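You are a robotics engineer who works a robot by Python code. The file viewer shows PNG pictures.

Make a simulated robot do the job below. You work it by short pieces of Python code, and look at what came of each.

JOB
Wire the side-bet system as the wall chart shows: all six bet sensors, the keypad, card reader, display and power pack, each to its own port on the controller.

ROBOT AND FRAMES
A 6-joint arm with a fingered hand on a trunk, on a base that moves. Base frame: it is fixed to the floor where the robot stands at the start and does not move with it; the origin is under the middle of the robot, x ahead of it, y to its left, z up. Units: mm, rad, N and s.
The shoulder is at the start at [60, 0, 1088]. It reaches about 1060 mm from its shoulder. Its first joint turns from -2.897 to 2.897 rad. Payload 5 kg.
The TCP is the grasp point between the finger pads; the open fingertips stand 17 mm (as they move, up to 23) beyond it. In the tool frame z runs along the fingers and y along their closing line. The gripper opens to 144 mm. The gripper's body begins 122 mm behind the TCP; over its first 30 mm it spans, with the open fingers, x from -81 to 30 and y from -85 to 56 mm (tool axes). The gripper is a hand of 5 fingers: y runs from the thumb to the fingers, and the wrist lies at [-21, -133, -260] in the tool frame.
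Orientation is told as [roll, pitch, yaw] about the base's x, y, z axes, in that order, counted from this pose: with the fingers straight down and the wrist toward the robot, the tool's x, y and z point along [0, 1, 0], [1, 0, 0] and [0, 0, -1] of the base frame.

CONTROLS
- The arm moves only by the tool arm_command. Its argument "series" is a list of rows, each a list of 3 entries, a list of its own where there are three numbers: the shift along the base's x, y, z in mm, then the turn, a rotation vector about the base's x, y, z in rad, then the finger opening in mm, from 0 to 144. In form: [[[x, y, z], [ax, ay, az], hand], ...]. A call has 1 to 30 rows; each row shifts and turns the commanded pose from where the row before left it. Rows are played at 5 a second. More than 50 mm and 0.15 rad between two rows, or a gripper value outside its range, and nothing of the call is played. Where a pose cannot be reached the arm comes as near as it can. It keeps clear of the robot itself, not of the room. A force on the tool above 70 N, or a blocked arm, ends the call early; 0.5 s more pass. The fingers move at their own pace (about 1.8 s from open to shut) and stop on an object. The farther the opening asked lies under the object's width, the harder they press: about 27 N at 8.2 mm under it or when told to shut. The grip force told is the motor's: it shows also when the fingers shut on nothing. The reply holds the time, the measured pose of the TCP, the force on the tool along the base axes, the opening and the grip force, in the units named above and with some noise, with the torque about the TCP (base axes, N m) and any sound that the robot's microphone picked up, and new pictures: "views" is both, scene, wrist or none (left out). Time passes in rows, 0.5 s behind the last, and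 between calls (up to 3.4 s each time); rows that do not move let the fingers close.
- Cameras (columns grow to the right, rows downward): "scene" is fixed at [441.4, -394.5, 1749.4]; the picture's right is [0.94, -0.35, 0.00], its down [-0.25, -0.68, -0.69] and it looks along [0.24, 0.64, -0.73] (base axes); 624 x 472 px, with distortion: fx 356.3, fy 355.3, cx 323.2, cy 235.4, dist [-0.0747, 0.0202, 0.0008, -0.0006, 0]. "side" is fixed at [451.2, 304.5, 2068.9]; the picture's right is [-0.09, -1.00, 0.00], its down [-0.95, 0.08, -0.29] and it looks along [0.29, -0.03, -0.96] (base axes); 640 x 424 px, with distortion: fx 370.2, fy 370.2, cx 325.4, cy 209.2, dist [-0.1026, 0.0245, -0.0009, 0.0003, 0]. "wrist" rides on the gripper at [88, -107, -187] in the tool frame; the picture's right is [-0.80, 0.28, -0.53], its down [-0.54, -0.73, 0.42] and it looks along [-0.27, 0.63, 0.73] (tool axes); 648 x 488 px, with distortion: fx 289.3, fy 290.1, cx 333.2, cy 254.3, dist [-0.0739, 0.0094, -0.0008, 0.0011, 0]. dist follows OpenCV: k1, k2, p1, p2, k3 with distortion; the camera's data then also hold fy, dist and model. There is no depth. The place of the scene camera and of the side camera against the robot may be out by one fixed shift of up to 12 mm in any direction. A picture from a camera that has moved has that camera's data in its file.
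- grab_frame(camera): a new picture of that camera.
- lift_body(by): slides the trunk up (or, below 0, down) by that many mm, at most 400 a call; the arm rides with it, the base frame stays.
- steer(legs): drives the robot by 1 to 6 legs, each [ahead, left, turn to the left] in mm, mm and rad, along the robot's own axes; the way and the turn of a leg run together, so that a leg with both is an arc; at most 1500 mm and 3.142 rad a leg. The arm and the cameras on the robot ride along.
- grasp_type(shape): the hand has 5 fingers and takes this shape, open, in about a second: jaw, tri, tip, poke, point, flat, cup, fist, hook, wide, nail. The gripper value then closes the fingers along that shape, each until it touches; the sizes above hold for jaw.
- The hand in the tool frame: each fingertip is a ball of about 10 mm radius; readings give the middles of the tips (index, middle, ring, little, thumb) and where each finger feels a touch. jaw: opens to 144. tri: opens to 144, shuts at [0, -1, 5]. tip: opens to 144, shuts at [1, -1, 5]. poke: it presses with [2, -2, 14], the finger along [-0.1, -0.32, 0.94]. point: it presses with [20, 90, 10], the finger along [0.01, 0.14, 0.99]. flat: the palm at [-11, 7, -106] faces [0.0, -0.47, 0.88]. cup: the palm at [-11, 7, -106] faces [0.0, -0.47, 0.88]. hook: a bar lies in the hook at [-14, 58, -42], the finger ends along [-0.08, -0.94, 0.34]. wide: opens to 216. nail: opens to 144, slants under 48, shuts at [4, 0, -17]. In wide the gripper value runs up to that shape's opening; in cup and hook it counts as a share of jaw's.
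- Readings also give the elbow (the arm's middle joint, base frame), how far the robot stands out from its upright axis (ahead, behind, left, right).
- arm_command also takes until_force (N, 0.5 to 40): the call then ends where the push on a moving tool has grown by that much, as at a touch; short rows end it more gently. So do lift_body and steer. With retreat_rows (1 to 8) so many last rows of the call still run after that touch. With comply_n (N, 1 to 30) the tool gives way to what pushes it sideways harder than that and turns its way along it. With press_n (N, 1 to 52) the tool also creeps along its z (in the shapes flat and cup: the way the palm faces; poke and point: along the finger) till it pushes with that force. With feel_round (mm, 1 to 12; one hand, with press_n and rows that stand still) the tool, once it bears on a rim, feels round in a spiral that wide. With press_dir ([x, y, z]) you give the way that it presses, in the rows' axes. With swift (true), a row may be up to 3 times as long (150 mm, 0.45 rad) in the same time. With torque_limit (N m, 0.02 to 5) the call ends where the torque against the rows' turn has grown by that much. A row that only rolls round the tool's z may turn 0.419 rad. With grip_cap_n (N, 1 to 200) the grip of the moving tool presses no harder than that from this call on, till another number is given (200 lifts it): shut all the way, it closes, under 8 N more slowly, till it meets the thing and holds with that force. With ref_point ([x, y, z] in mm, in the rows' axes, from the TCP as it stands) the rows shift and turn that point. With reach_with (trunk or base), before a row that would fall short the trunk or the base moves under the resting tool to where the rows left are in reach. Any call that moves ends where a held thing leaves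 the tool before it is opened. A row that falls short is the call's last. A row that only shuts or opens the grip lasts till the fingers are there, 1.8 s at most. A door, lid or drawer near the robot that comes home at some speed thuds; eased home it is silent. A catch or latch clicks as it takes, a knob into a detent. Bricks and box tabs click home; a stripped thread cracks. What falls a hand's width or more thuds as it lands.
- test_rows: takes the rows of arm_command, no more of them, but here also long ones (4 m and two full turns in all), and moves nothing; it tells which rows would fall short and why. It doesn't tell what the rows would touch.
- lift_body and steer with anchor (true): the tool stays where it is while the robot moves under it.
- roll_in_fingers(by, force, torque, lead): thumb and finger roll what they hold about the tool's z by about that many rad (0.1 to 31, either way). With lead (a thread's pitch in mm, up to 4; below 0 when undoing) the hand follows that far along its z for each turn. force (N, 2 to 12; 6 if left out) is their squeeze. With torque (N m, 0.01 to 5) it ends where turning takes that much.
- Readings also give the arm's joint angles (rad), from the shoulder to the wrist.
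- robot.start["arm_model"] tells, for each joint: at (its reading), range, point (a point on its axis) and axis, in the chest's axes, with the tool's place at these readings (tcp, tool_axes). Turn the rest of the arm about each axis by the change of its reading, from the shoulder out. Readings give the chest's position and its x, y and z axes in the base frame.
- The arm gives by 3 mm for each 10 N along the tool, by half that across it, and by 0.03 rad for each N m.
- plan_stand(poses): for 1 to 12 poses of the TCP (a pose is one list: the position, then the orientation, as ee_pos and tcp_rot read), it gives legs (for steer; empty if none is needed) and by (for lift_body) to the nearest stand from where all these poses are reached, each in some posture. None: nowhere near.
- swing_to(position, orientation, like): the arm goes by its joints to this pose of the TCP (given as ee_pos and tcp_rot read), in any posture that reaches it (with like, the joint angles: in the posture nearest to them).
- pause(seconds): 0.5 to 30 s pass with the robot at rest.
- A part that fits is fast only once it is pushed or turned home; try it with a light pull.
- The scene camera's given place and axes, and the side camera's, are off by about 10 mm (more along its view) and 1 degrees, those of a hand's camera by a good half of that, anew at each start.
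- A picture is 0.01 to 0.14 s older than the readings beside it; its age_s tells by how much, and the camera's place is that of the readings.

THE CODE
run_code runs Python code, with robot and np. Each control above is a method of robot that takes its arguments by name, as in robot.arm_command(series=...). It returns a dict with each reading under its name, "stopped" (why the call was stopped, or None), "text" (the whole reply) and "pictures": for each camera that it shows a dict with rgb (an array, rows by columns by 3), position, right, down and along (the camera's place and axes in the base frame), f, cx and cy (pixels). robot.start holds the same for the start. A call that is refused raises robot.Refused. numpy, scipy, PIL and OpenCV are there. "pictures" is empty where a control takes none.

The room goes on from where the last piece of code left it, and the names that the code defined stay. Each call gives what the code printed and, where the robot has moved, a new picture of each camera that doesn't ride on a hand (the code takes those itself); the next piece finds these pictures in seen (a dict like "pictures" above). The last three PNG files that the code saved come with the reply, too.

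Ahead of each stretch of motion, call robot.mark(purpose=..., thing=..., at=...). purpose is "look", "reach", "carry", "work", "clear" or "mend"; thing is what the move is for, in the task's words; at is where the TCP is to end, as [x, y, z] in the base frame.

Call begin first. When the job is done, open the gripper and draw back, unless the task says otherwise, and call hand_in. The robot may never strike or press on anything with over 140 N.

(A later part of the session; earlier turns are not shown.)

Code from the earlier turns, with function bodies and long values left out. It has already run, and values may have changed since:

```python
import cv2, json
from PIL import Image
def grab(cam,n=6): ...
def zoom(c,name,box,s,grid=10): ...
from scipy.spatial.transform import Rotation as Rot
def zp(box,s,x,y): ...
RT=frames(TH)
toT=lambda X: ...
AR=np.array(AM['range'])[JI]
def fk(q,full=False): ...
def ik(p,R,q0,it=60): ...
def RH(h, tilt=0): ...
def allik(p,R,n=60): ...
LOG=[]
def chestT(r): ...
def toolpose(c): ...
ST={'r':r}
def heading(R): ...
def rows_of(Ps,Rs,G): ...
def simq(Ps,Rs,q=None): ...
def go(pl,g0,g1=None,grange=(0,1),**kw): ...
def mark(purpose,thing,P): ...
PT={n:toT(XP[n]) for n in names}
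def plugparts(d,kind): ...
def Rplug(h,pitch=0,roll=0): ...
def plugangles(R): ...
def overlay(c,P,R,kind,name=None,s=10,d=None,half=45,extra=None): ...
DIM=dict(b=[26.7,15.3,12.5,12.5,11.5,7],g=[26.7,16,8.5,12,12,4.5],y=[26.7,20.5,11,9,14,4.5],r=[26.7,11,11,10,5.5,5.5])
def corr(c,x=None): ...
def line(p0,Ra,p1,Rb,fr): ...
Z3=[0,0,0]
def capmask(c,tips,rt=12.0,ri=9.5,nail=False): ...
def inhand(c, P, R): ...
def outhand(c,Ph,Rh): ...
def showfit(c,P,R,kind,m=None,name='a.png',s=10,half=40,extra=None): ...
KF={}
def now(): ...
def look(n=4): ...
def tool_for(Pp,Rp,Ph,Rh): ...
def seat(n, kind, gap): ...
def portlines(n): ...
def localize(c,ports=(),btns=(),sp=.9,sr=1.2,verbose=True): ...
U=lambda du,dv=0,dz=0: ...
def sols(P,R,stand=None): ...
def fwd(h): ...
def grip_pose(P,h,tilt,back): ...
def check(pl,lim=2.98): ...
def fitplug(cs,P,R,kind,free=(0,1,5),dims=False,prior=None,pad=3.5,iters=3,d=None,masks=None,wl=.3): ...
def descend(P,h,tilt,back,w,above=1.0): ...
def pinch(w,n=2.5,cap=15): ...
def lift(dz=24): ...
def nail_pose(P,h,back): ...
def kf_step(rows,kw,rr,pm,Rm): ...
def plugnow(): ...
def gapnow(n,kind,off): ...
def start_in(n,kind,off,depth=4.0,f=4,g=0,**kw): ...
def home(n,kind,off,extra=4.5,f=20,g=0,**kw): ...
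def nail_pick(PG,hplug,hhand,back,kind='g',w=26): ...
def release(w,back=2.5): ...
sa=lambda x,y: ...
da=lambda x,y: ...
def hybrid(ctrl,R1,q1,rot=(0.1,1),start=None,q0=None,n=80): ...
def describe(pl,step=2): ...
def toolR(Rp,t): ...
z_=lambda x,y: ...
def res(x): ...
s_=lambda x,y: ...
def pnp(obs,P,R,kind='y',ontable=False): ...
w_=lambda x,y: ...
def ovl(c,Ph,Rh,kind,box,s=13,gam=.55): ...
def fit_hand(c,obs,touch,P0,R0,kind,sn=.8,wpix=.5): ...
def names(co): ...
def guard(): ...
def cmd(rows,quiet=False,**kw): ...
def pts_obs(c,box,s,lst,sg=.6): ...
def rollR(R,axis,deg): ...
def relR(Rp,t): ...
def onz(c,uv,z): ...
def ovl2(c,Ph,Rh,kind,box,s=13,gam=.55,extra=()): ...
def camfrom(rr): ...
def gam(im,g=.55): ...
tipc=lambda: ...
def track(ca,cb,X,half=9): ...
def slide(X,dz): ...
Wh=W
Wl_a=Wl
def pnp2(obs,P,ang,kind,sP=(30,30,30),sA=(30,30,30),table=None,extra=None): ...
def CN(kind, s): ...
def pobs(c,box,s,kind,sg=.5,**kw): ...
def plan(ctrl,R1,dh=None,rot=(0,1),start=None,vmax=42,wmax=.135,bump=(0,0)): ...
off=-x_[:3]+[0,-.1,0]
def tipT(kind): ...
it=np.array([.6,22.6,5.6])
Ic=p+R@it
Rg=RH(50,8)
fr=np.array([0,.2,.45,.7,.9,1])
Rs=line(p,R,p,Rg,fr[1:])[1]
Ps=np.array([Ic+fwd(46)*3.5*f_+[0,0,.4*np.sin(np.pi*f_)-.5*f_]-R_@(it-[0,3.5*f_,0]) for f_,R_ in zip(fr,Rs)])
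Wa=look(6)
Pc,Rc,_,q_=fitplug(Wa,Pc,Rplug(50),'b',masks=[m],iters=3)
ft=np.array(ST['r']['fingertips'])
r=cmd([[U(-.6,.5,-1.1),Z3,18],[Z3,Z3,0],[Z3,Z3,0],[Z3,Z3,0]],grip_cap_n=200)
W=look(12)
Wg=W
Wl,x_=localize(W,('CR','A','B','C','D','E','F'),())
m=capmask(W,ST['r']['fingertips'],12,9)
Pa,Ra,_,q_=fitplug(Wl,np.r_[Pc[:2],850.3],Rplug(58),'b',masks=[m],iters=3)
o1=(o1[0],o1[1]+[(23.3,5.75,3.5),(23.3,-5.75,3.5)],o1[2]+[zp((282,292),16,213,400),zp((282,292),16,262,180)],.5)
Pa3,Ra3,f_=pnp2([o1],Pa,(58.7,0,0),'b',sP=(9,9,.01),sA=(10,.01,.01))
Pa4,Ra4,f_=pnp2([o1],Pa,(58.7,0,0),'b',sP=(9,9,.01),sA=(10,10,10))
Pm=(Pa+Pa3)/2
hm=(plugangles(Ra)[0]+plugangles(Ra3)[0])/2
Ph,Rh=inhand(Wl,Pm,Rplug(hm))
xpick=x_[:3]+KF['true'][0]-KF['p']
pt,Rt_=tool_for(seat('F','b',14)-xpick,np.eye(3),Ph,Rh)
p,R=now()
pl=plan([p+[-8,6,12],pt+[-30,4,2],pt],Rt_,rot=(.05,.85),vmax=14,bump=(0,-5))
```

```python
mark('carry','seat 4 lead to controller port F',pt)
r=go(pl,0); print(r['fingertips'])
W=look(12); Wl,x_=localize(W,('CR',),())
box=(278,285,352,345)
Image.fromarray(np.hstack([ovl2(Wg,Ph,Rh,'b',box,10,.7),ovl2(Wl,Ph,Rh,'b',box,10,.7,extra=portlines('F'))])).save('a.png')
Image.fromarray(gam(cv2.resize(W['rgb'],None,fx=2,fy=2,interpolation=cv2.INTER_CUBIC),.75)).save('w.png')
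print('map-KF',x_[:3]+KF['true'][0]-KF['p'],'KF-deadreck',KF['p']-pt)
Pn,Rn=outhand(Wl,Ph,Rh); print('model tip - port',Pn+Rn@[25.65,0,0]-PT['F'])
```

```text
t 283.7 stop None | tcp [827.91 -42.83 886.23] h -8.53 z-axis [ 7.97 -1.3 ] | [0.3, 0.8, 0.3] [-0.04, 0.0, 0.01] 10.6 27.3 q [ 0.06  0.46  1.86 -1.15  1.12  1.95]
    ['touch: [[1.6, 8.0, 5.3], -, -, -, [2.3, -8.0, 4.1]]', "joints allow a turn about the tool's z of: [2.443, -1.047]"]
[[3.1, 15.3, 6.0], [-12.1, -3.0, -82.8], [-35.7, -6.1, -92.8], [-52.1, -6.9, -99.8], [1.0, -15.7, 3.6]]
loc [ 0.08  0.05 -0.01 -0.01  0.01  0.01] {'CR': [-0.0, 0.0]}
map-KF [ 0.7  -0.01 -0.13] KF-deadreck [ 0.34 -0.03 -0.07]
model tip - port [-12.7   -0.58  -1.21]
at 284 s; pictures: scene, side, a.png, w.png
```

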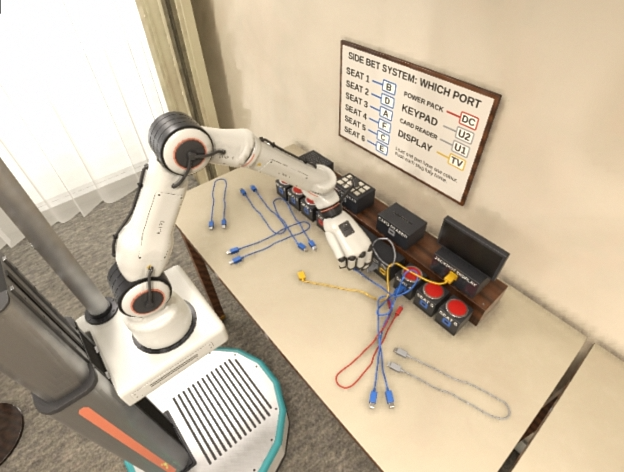

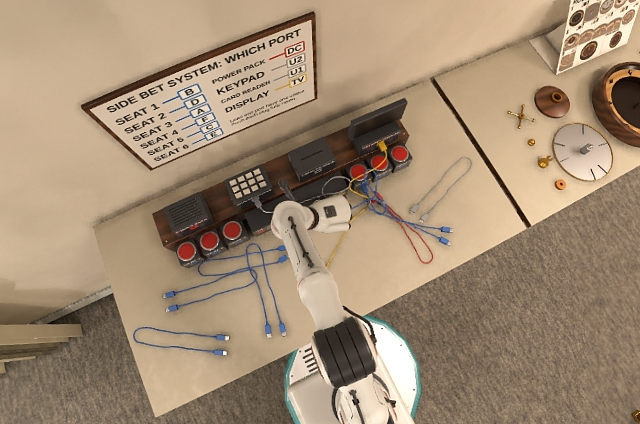

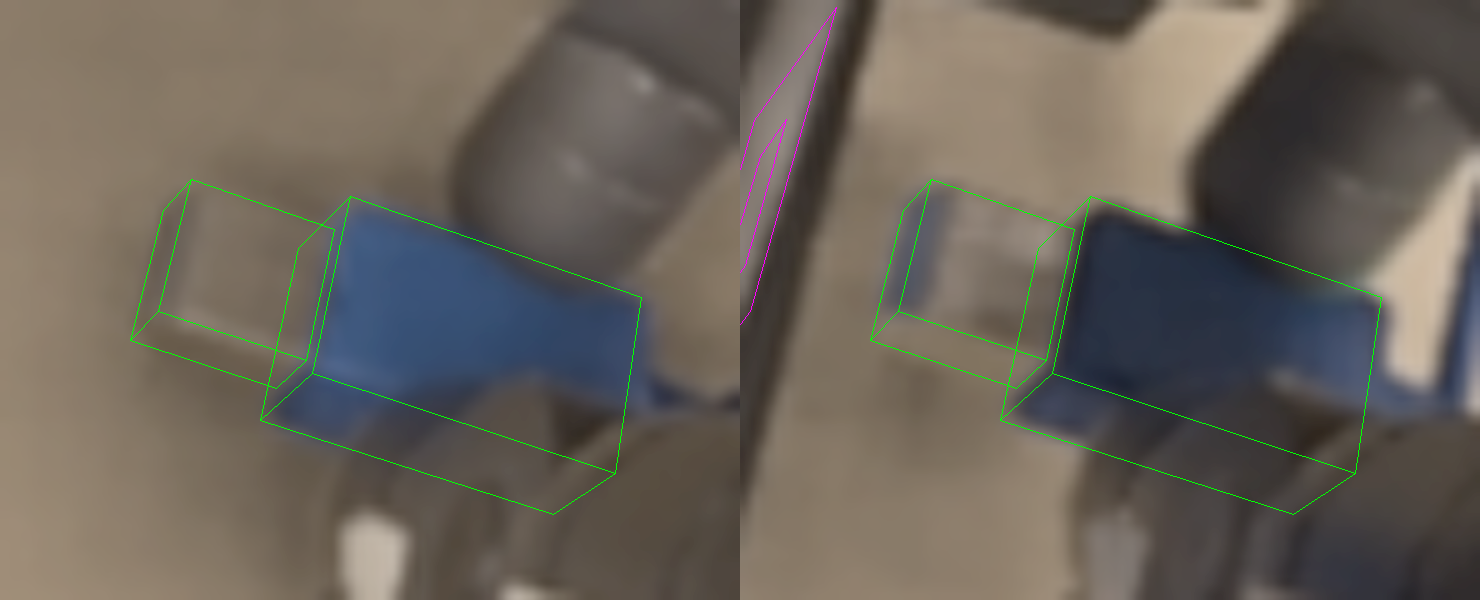

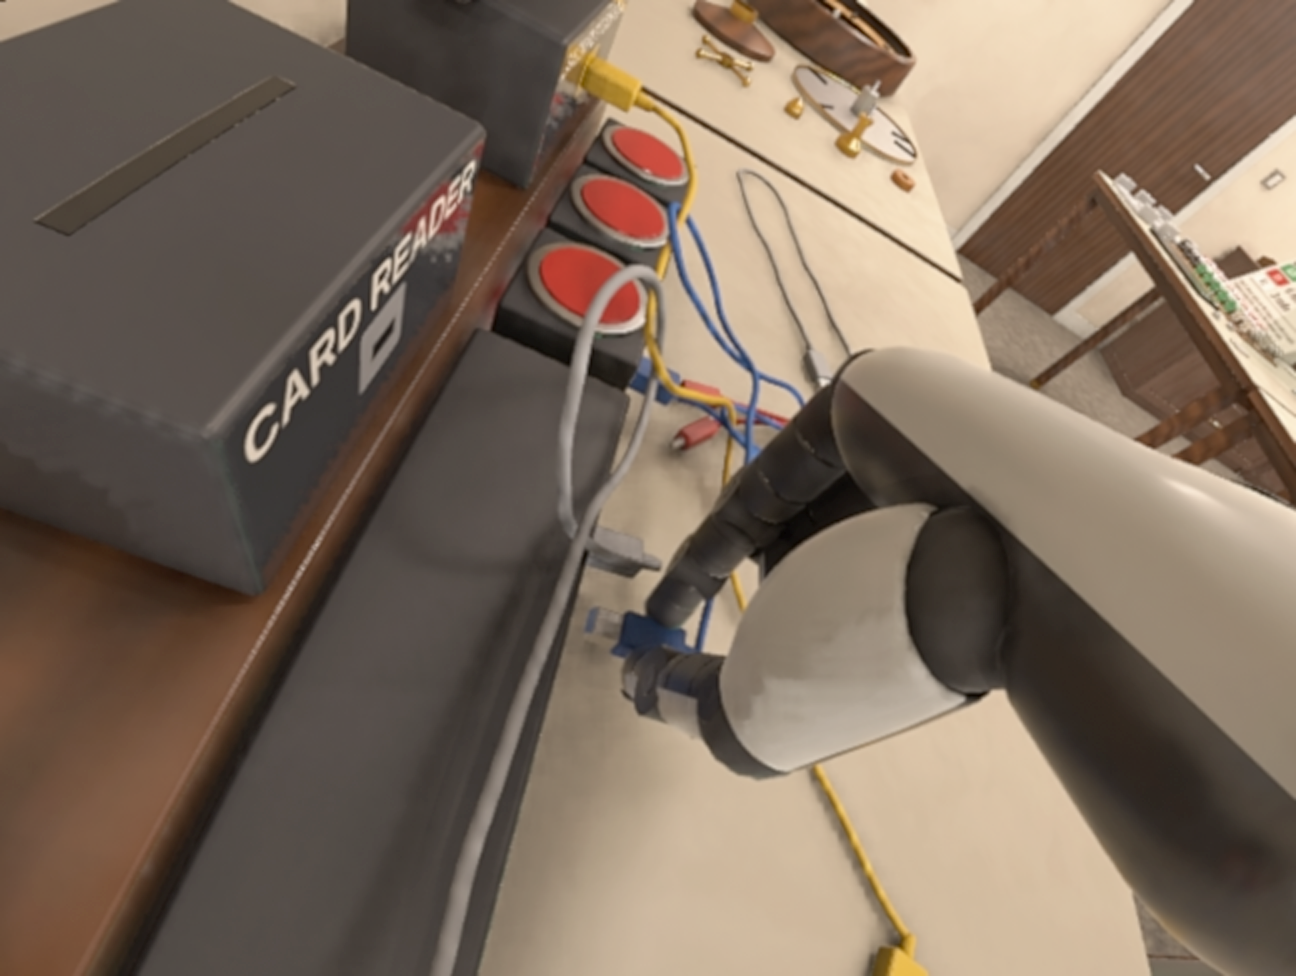

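```python
def start2(n,kind,gap,dv=0,dz=0,depth=6,f=2.8,slow=.8,**kw):
    rows=[]; k=max(1,int(np.ceil((gap-2)/4.5)))
    if gap>2.2: rows+=[[U((gap-2)/k,dv/k,dz/k),Z3,0]]*k; gap=2
    elif dv or dz: rows+=[[U(0,dv,dz),Z3,0]]
    k=int(np.ceil((gap+depth)/slow)); rows+=[[U((gap+depth)/k),Z3,0]]*k
    r=cmd(rows,until_force=f,**kw); print('   rows',len(rows),'force',toT(r['wrist_force']).round(1),'depth %.1f'%-gapnow(n,kind,off),r['fingertips'][0],r['fingertips'][4]); return r
off=-np.array([.3,.6,.65])
mark('work','seat 4 lead into port F',tool_for(seat('F','b',-12.5)+off,np.eye(3),Ph,Rh)[0])
r=start2('F','b',13.2,0,.4)
W=look(8); Image.fromarray(ovl2(W,Ph,Rh,'b',(270,262,360,345),12,extra=portlines('F'))).save('a.png')
```

```text
t 287.0 stop stopped in row 13: the force on the tool changed by as much as was asked; the commanded pose now lies on the row's line, as far along as the tool got | tcp [844.87 -42.63 886.7 ] h -8.54 z-axis [ 7.95 -1.33] | [-1.3, -0.5, -0.1] [-0.01, 0.03, -0.02] 10.6 26.8 q [ 0.06  0.49  1.8  -1.14  1.14  1.92]
    ['touch: [[0.7, 8.8, 4.9], -, -, -, [2.4, -8.0, 4.3]]', "joints allow a turn about the tool's z of: [2.443, -1.047]", "stopped in row 13: the force on the tool changed by as much as was asked; the commanded pose now lies on the row's line, as far along as the tool got"]
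   rows 13 force [-1.4 -0.  -0.1] depth 3.9 [3.1, 15.3, 6.0] [-0.2, -16.0, 3.7]
at 287 s; pictures: scene, side, a.png
```

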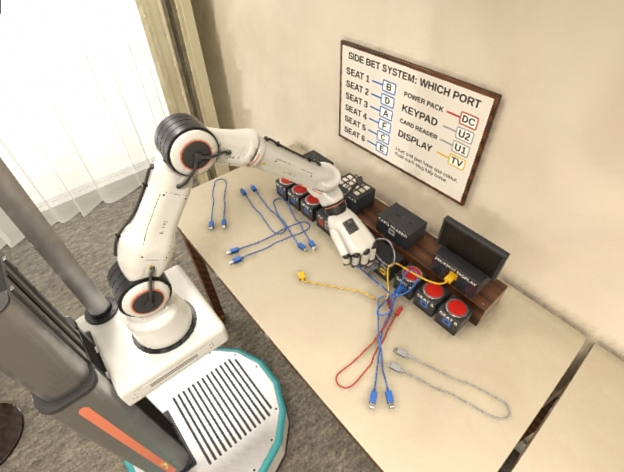

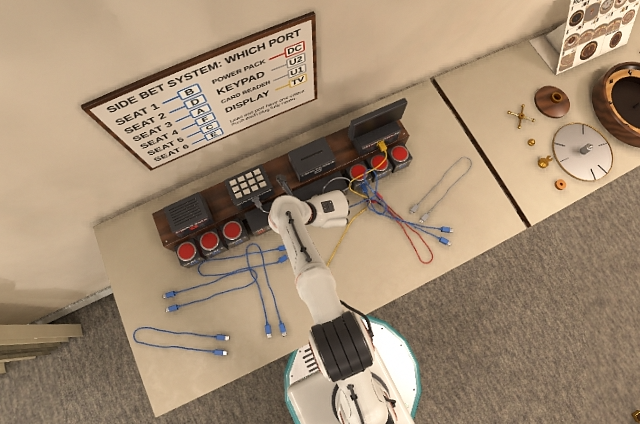

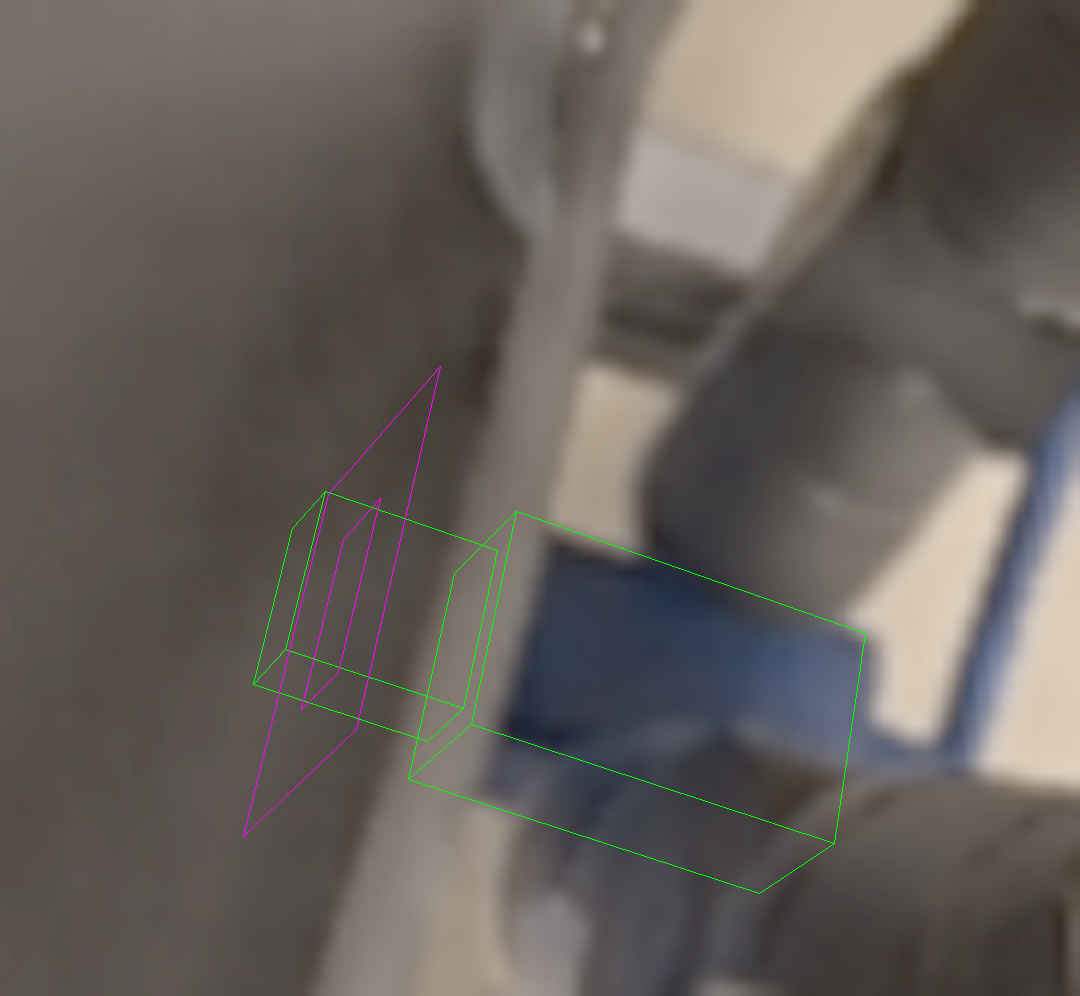

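```python
r=home('F','b',off,extra=4.5,f=15); print(toT(r['wrist_force']))
W=look(8); Image.fromarray(ovl2(W,Ph,Rh,'b',(270,262,360,345),12,extra=portlines('F'))).save('a.png')
```

```text
t 289.1 stop None | tcp [856.63 -42.85 886.52] h -8.55 z-axis [ 7.92 -1.33] | [-11.6, -2.4, 2.5] [-0.02, 0.05, -0.12] 10.5 26.8 q [ 0.06  0.52  1.76 -1.14  1.16  1.9 ]
    ['touch: [[1.5, 9.4, 6.5], -, -, -, [-0.1, -8.3, 4.0]]', "joints allow a turn about the tool's z of: [2.443, -1.047]"]
   tip depth 12.4 [[0.1, 15.1, 6.0], [-12.1, -3.0, -82.8], [-35.7, -6.1, -92.8], [-52.1, -6.9, -99.8], [-1.6, -15.7, 2.7]]
[-11.69   1.92   2.5 ]
at 289 s; pictures: scene, side, a.png
```

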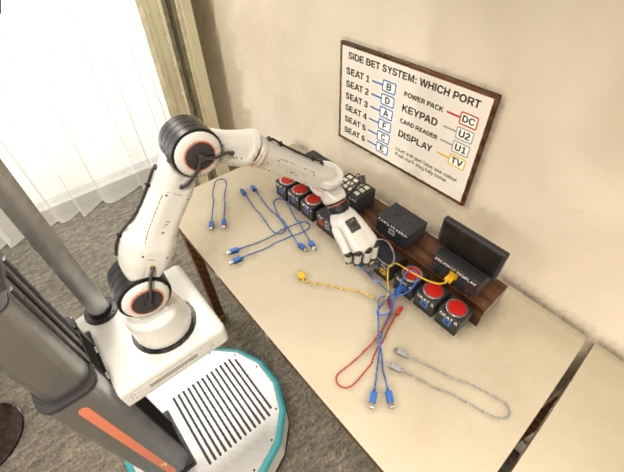

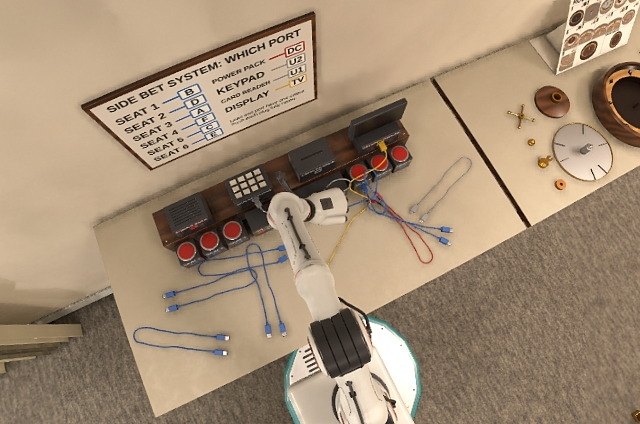

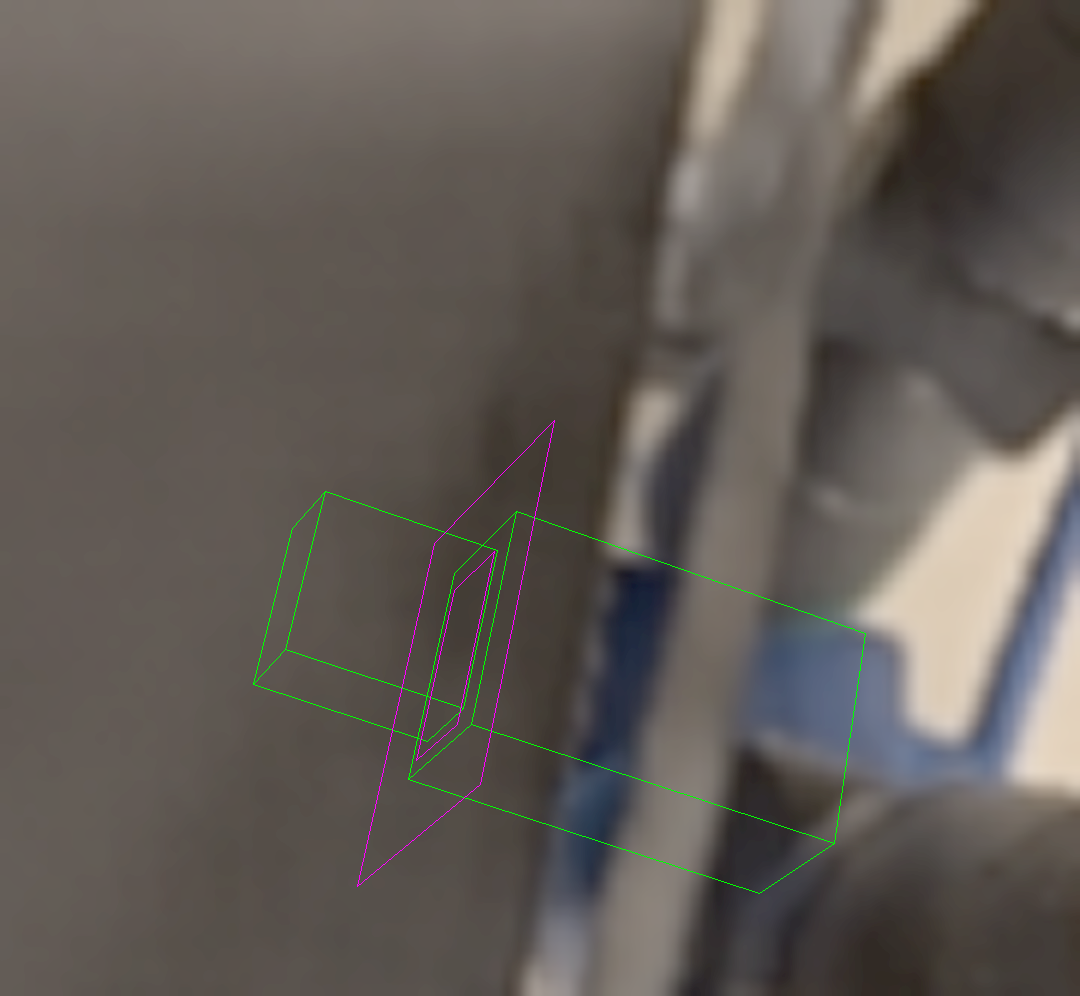

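```python
r=cmd([[U(1.2,.3,.4),Z3,0],[U(1.2,.2,.3),Z3,0],[U(1.1),Z3,0]],until_force=10); print(toT(r['wrist_force']),r['fingertips'],-gapnow('F','b',off))
W=look(8); Image.fromarray(ovl2(W,Ph,Rh,'b',(270,262,360,345),12,extra=portlines('F'))).save('a.png')
```

```text
t 290.2 stop None | tcp [859.49 -42.47 887.08] h -8.57 z-axis [ 7.9  -1.34] | [-11.9, -4.7, 1.3] [-0.03, 0.03, -0.13] 10.5 27.1 q [ 0.06  0.52  1.74 -1.14  1.17  1.9 ]
    ['touch: [[0.9, 9.4, 6.1], -, -, -, [-0.7, -7.2, 3.4]]', "joints allow a turn about the tool's z of: [2.443, -1.222]"]
[-12.79  -0.12   1.3 ] [[0.1, 15.1, 6.0], [-12.1, -3.0, -82.8], [-35.7, -6.1, -92.8], [-52.1, -6.9, -99.8], [-2.6, -15.1, 3.0]] 15.55618016034282
at 290 s; pictures: scene, side, a.png
```

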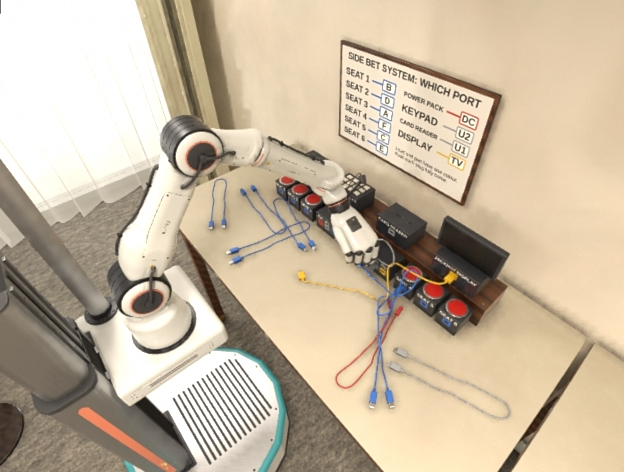

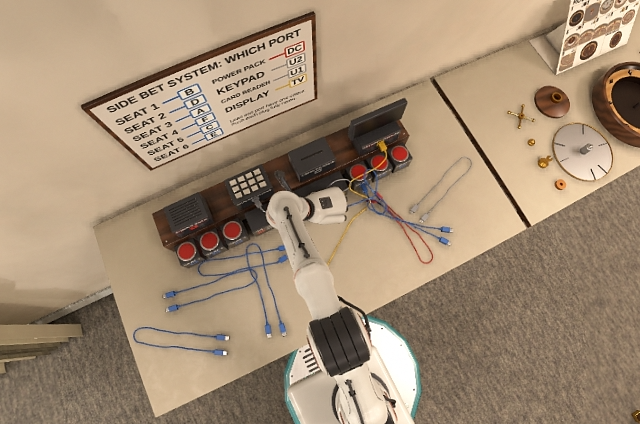

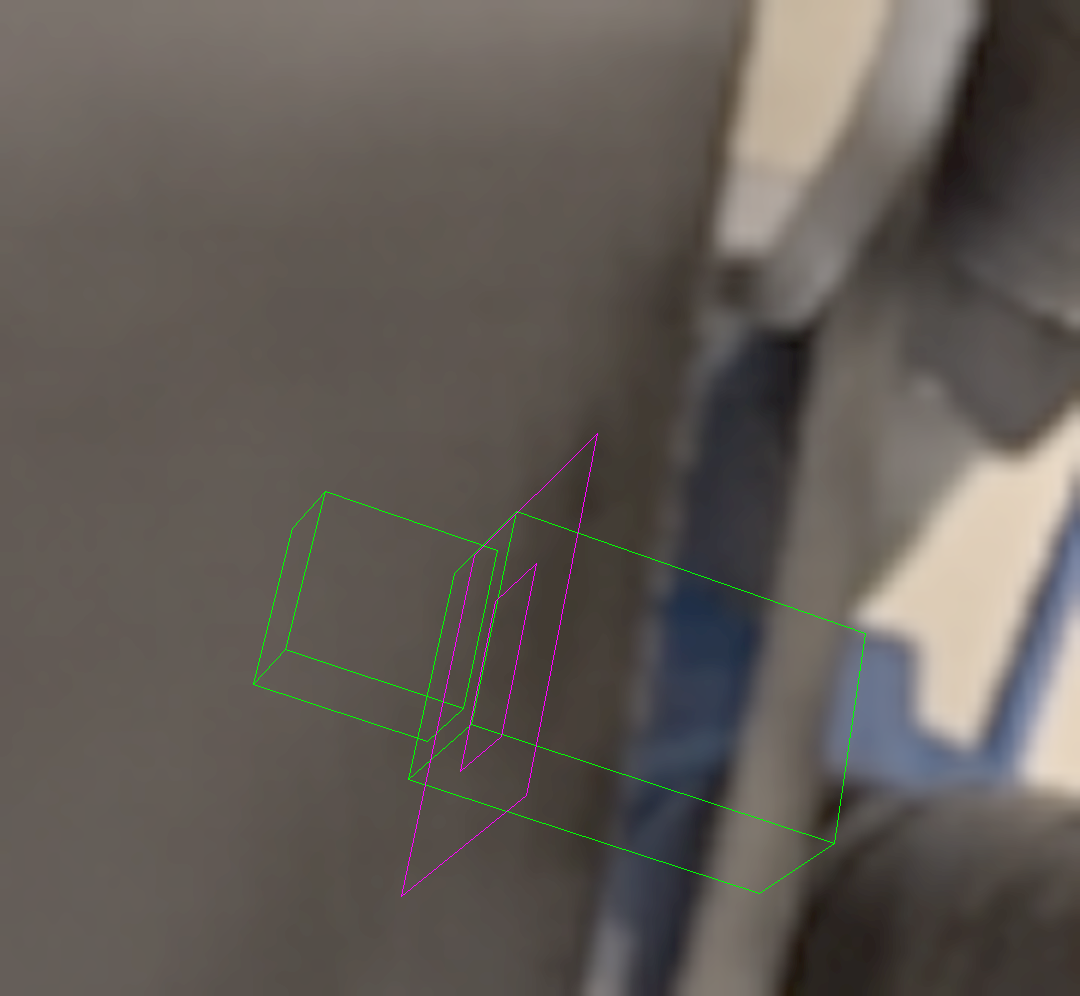

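```python
r=cmd([[U(1.),Z3,0]]*3,until_force=9); print(toT(r['wrist_force']),r['fingertips'],-gapnow('F','b',off))
W=look(8); Image.fromarray(ovl2(W,Ph,Rh,'b',(270,262,360,345),12,extra=portlines('F'))).save('a.png')
```

```text
t 291.0 stop None | tcp [862.14 -42.48 886.95] h -8.58 z-axis [ 7.89 -1.34] | [-15.4, -4.6, 2.3] [-0.01, 0.05, -0.19] 10.5 26.4 q [ 0.06  0.53  1.73 -1.14  1.18  1.89]
    ['touch: [[1.3, 11.3, 6.4], -, -, -, [-0.5, -6.8, 4.3]]', "joints allow a turn about the tool's z of: [2.443, -1.222]", 'heard: snap']
[-16.03   1.23   2.3 ] [[0.1, 15.1, 6.0], [-12.1, -3.0, -82.8], [-35.7, -6.1, -92.8], [-52.1, -6.9, -99.8], [-2.6, -15.1, 3.0]] 17.76257599371479
at 291 s; pictures: scene, side, a.png
```

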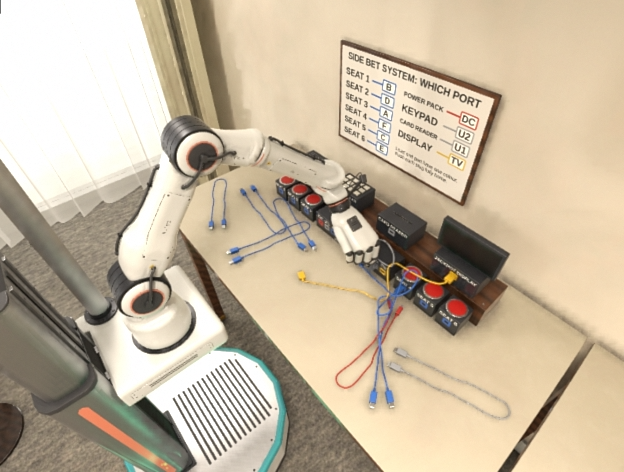

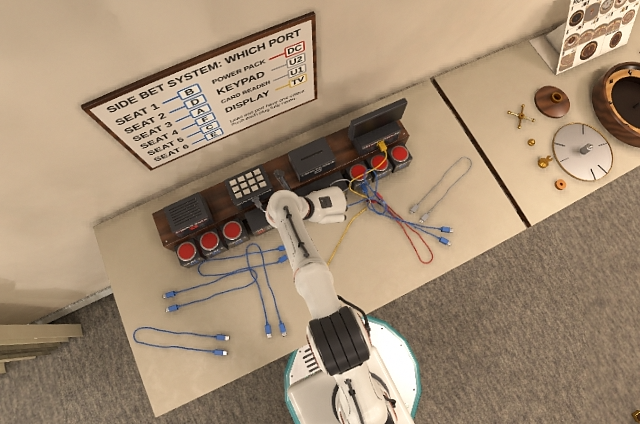

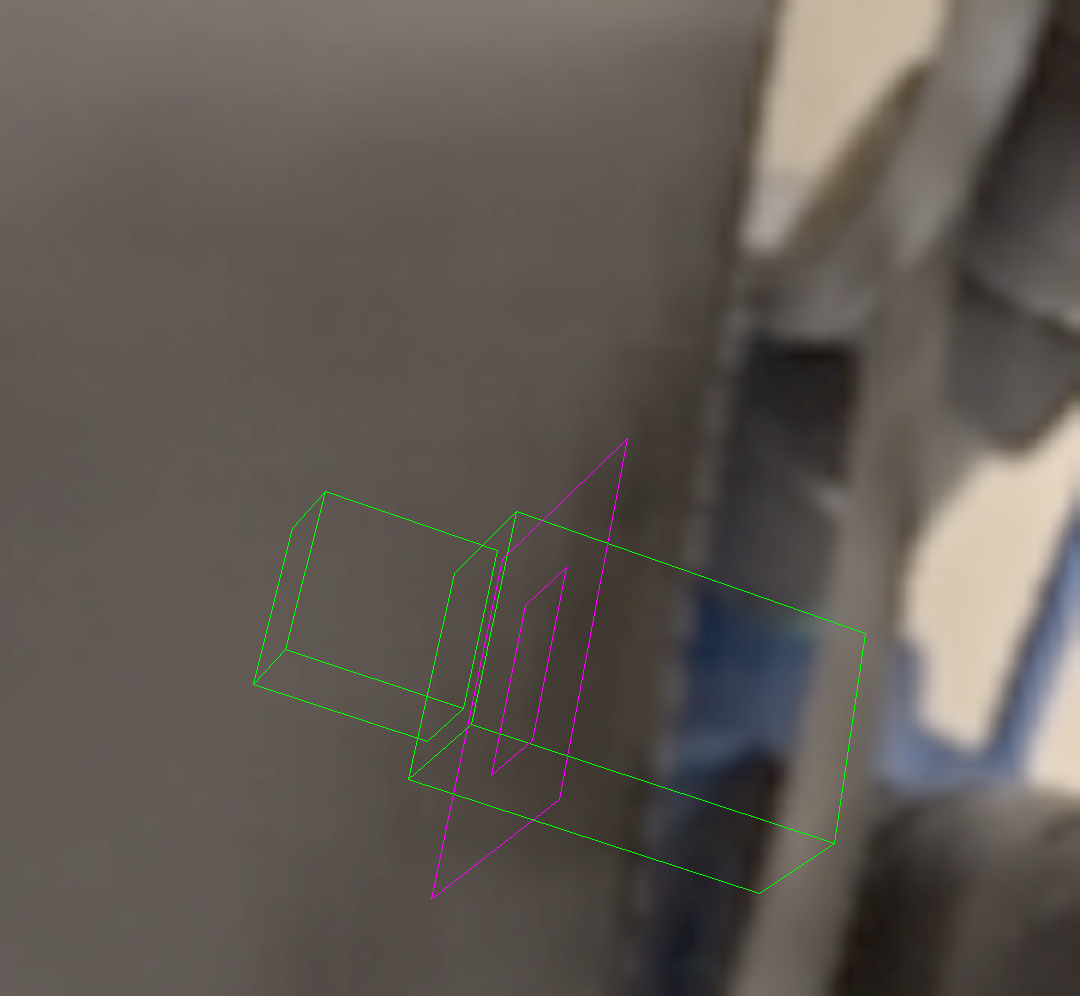

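```python
S=corr(grab('scene',12)); D=corr(grab('side',12))
Whl,_=localize(Wh,('U1','A','B','C','D','E','F','CR'),(),verbose=False)
zoom(dict(Wh,rgb=gam(Wh['rgb'],.9)),'a.png',(22,325,100,400),13)
Image.fromarray(np.hstack([cv2.resize(S['rgb'][262:292,286:322],None,fx=20,fy=20,interpolation=cv2.INTER_CUBIC),cv2.resize(D['rgb'][252:282,302:338],None,fx=20,fy=20,interpolation=cv2.INTER_CUBIC)])).save('c.png')
print(AR)
```

```text
[[-2.86  2.86]
 [-1.47  2.06]
 [ 0.03  2.57]
 [-2.86  2.86]
 [-2.86  2.86]
 [-3.    3.  ]]
at 291 s; pictures: a.png, c.png
```

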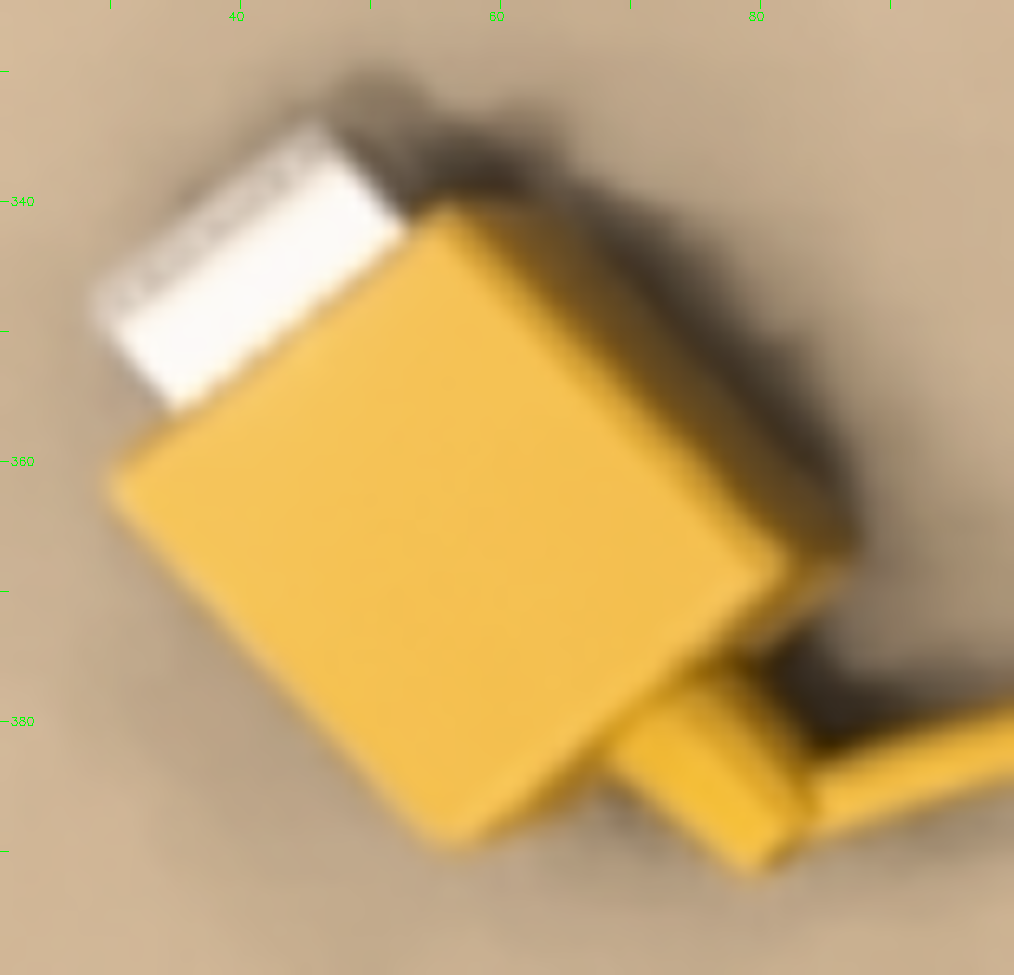

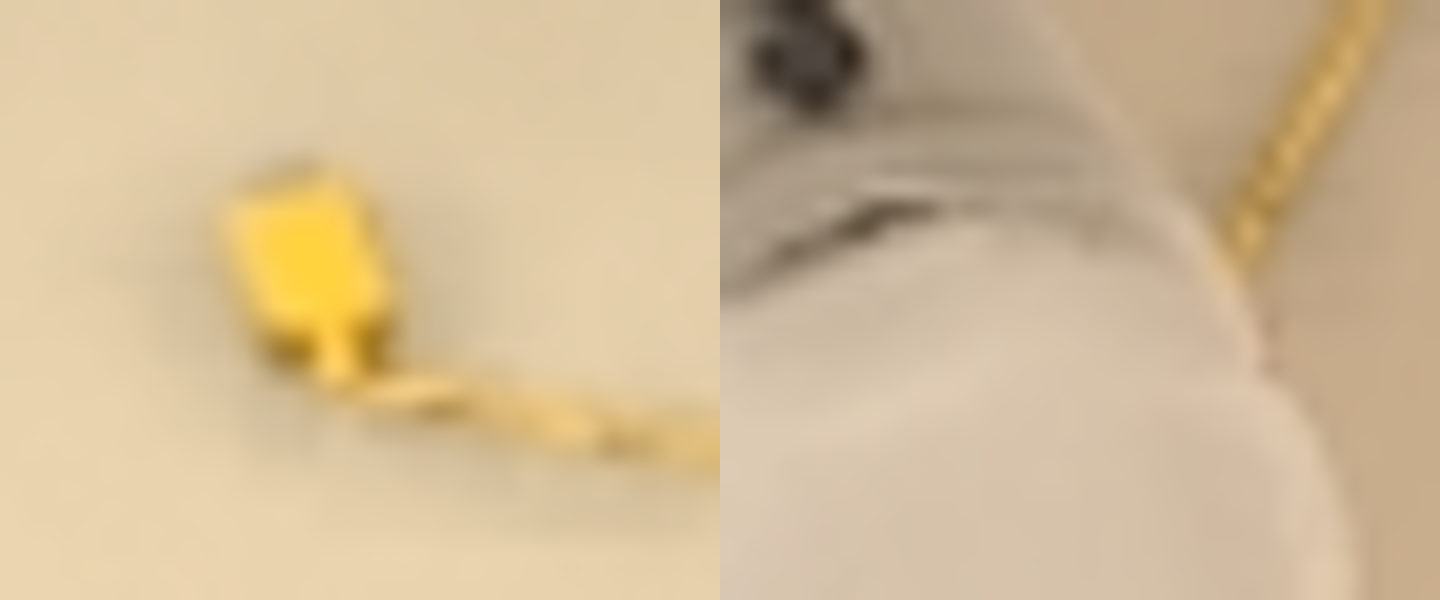

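```python
o1=pobs(Whl,(22,325),13,'y',bfxu=(452,200),brxu=(797,568),brnu=(447,863),bfnu=(95,478),brxd=(868,553),bfxd=(545,200),tfxu=(318,115),tfnu=(78,298),rel=(790,850))
o2=pobs(S,(286,262),20,'y',.4,rel=(343,388)); o2=(S,o2[1]+[(0,0,0)],o2[2]+[zp((286,262),20,310,272)],.4)
Pt,Rtw,f_=pnp2([o1,o2],(683,62,854),(68,-18,0),'y',table=.5); print(Pt,plugangles(Rtw),f_.round(1))
print((Pt+np.vstack(plugparts(DIM['y'],'y')[:2])@Rtw.T)[:,2].round(1))
Image.fromarray(np.hstack([overlay(Whl,Pt,Rtw,'y',s=9,half=42),overlay(Wl_a,Pt,Rtw,'y',s=9,half=42)])).save('a.png')
def ssol(P,R,u,v,z): return [q.round(2) for q in sols(np.array(P,float),R,stand=(u,v,z))]
print(chestT(ST['r'])[0]@RT.T)
for (u_,v_,z_) in ((213,131,1088),(213,131,960),(213,131,880),(213,131,1170),(130,131,1088),(130,131,1000),(100,60,1050)):
    print((u_,v_,z_),'pick',ssol([683,56,862],RH(72,0),u_,v_,z_),'TV',ssol([850,-108,886],RH(5,18),u_,v_,z_))
```

```text
[684.39  62.24 849.89] [66.03  3.32  0.18] [ 1.3  0.7 -0.6  0.8 -1.2 -0.8 -0.2  0.3  0.3 -0.5  1.  -0.3  0.4  0.5 -1.4  0.7 -0.1 -2.3  1.5 -0.4  0.9 -0.4  0.   0.  -0.1 -0.1  0.7  0.  -0.2]
[843.9 854.3 843.9 854.4 845.4 855.9 845.4 855.9 848.4 852.9 848.4 852.9 848.9 853.4 849.  853.4]
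[ 213.07  131.32 1088.4 ]
(213, 131, 1088) pick [] TV [array([ 0.24,  0.39,  2.  , -1.34,  0.65,  2.16])]
(213, 131, 960) pick [array([ 0.19, -0.36,  2.48, -0.31,  0.44,  0.17])] TV [array([ 0.24,  0.19,  1.91, -1.06,  0.84,  1.69])]
(213, 131, 880) pick [array([ 0.19, -0.45,  2.35, -0.31,  0.71,  0.02])] TV [array([ 0.24,  0.12,  1.8 , -0.97,  1.  ,  1.46])]
(213, 131, 1170) pick [] TV [array([ 0.24,  0.56,  2.  , -1.61,  0.6 ,  2.49])]
(130, 131, 1088) pick [array([ 0.15,  0.15,  2.36, -1.74,  0.12,  1.82])] TV [array([ 0.21,  0.57,  1.71, -1.21,  0.73,  1.98])]
(130, 131, 1000) pick [array([ 0.15, -0.04,  2.31, -0.48,  0.29,  0.45])] TV [array([ 0.21,  0.45,  1.66, -1.07,  0.86,  1.72])]
(100, 60, 1050) pick [array([-0.04,  0.12,  2.27, -1.09,  0.29,  1.22])] TV [array([ 0.08,  0.56,  1.62, -1.15,  0.9 ,  1.89])]
at 291 s; pictures: a.png
```

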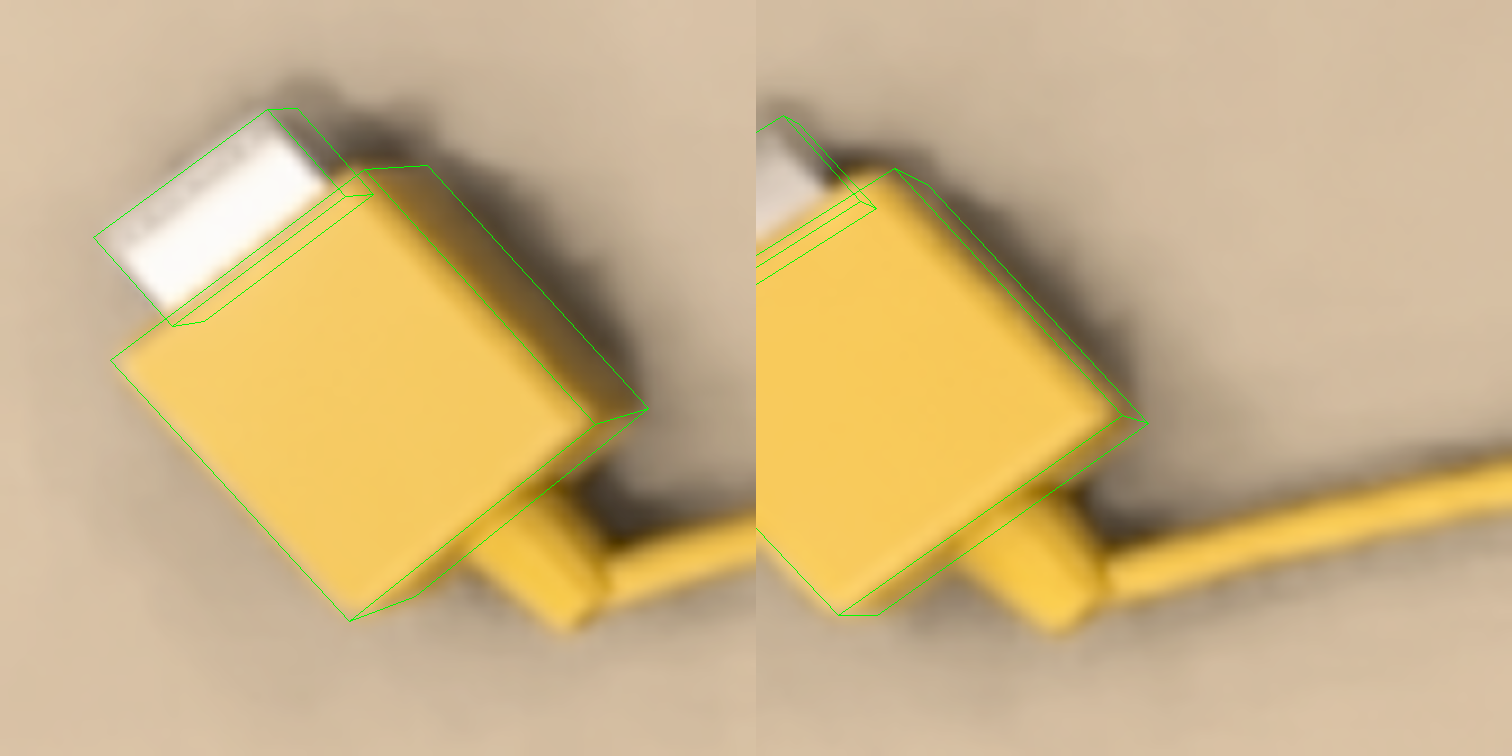

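```python
def pathq(stand,Pa,ha,ta,Pb_,hb,tb,q0,n=24,bump=-8):
    Q=[];q=q0.copy(); worst=0
    for s in np.linspace(0,1,n):
        P=Pa+(Pb_-Pa)*s+[0,0,45*np.sin(np.pi*s)**.5 if 0<s<1 else 0]; R=RH(ha+(hb-ha)*s,ta+(tb-ta)*s+bump*np.sin(np.pi*s))
        out=ik(P-np.array(stand),R,q); q=out[0]; pp,RR=fk(q)
        worst=max(worst,np.linalg.norm(pp-(P-np.array(stand)))+300*np.linalg.norm(Rot.from_matrix(RR@R.T).as_rotvec())); Q.append(q.copy())
        if worst>3: return None
    Q=np.array(Q); return np.minimum(Q-AR[:,0],AR[:,1]-Q).min(),np.abs(Q[:,4]).min(),np.abs(np.diff(Q,axis=0)).sum(0).max()
PICKS={'twin':((684,62),70,12,'TV'),'b6a':((610,-378),-120,15,'S6'),'b6b':((575,-350),-150,15,'E'),'ra':((801,-189),15,0,'PP'),'rb':((817,-231),22,0,'DC'),'g2a':((722,-321),107,0,'CR'),'g2b':((678,-338),108,0,'U1'),
'b3a':((795,145),-100,15,'S3'),'b3b':((765,160),-90,15,'A'),'b4a':((579,298),170,15,'S5'),'b4b':((562,255),178,15,'C'),'b2a':((816,546),82,15,'S2'),'b2b':((771,553),86,15,'D'),'b1a':((620,446),-120,15,'S1'),'b1b':((580,470),-118,15,'B')}
def evalstand(stand,names=None):
    o={}
    for n_ in names or PICKS:
        uv,h_,t_,port=PICKS[n_]; Pp=PT[port]+[-20,0,7 if t_ else -17]
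        qs=[q for q in allik(Pp-np.array(stand),RH(0,t_)) if q[4]>0 and q[5]>-.5]
        best='--'
        for hh in sorted((h_,h_-360*np.sign(h_)),key=abs):
            for q in qs[:1]:
                e=pathq(stand,Pp,0,t_,np.r_[uv,858 if t_ else 834],hh,t_,q)
                if e and best=='--': best='%d:%.2f/%.2f'%(hh,e[0],e[1])
        o[n_]=best
    return o
import time; t0_=time.time()
for st_ in ((213,131,1088),(213,131,940),(130,131,1000),(130,131,900)):
    print(st_,evalstand(st_),round(time.time()-t0_))
```

```text
(213, 131, 1088) {'twin': '--', 'b6a': '-120:0.70/0.59', 'b6b': '-150:0.44/0.92', 'ra': '15:0.64/0.66', 'rb': '22:0.75/0.54', 'g2a': '107:0.67/0.28', 'g2b': '108:0.36/0.10', 'b3a': '-100:0.22/1.35', 'b3b': '-90:0.23/1.12', 'b4a': '170:0.10/0.15', 'b4b': '178:0.03/0.12', 'b2a': '82:0.73/0.41', 'b2b': '86:0.53/0.38', 'b1a': '240:0.32/0.18', 'b1b': '242:0.18/0.13'} 5
(213, 131, 940) {'twin': '70:0.08/0.48', 'b6a': '-120:0.29/0.85', 'b6b': '--', 'ra': '--', 'rb': '22:0.83/0.77', 'g2a': '107:0.83/0.67', 'g2b': '108:0.50/0.53', 'b3a': '-100:0.09/1.64', 'b3b': '-90:0.33/1.39', 'b4a': '170:0.27/0.59', 'b4b': '178:0.23/0.63', 'b2a': '82:0.82/0.64', 'b2b': '86:0.69/0.60', 'b1a': '240:0.26/0.61', 'b1b': '242:0.32/0.61'} 9
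(130, 131, 1000) {'twin': '70:0.22/0.23', 'b6a': '--', 'b6b': '--', 'ra': '--', 'rb': '22:1.08/0.80', 'g2a': '107:0.59/0.58', 'g2b': '108:0.66/0.40', 'b3a': '--', 'b3b': '-90:0.17/1.33', 'b4a': '170:0.41/0.45', 'b4b': '178:0.35/0.42', 'b2a': '82:1.02/0.55', 'b2b': '86:0.85/0.48', 'b1a': '240:0.18/0.48', 'b1b': '242:0.23/0.43'} 14
(130, 131, 900) {'twin': '70:0.34/0.53', 'b6a': '--', 'b6b': '--', 'ra': '--', 'rb': '22:0.87/0.98', 'g2a': '--', 'g2b': '108:0.80/0.67', 'b3a': '--', 'b3b': '--', 'b4a': '170:0.56/0.73', 'b4b': '178:0.51/0.72', 'b2a': '82:0.88/0.76', 'b2b': '86:0.99/0.69', 'b1a': '240:0.05/0.75', 'b1b': '242:0.14/0.72'} 17
at 291 s; pictures: none, as the robot has not moved
```

```python
p,R=now(); mark('clear','seated plug in F',p+[-20,0,40])
r=cmd([[U(-3),Z3,16],[U(-3),Z3,16],[Z3,Z3,16]]); print(r['gripper_width'])
p,R=now(); DZ=-170
hy=66.; Pt=np.array([684.4,62.2,849.25]); pg,Rg=grip_pose(Pt,hy,16,7.5); Rg=RH(hy+5,16); print(pg)
top=pg+[0,0,32-DZ]
pl=plan([p+[-8,3,45],[770,0,1060],top],Rg,rot=(.15,1),bump=(0,-6)); ok=check(pl); print(simq(pl[0],pl[1])[0][:,4].round(2))
print(robot.test_rows(series=rows_of(pl[0],pl[1],[30]*len(pl[0])))['text']); print(ssol(pg,Rg,213,131,1088+DZ))
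```

```text
t 292.1 stop None | tcp [856.66 -42.3  886.95] h -8.59 z-axis [ 7.87 -1.35] | [-5.7, 1.2, 0.1] [0.03, 0.04, -0.06] 15.2 0.0 q [ 0.06  0.52  1.75 -1.14  1.16  1.9 ]
    ['touch: [[2.8, 21.3, 7.8], -, -, -, [13.1, -34.9, -21.7]]', "joints allow a turn about the tool's z of: [2.443, -1.222]"]
15.2
[682.05  52.75 857.76]
rows 14 maxerr 0.0 max dq 0.44 qmax [0.45 0.52 2.4  0.36 1.19 1.9 ] qmin [ 0.05 -0.43  1.75 -1.14  0.51 -0.57] end [ 0.45 -0.43  2.4   0.36  0.7  -0.57]
[1.16 1.18 1.19 1.13 1.06 0.98 0.89 0.79 0.68 0.59 0.52 0.51 0.59 0.68 0.7 ]
every row is in reach
fingertips at the last pose, as now bent (base frame): [[637.0, 298.0, 1054.0], [617.0, 264.0, 1123.0], [612.0, 238.0, 1125.0], [611.0, 220.0, 1130.0], [601.0, 295.0, 1056.0]]
[array([ 0.45, -0.39,  2.45,  0.46,  0.61, -0.63])]
at 292 s; pictures: scene, side
```

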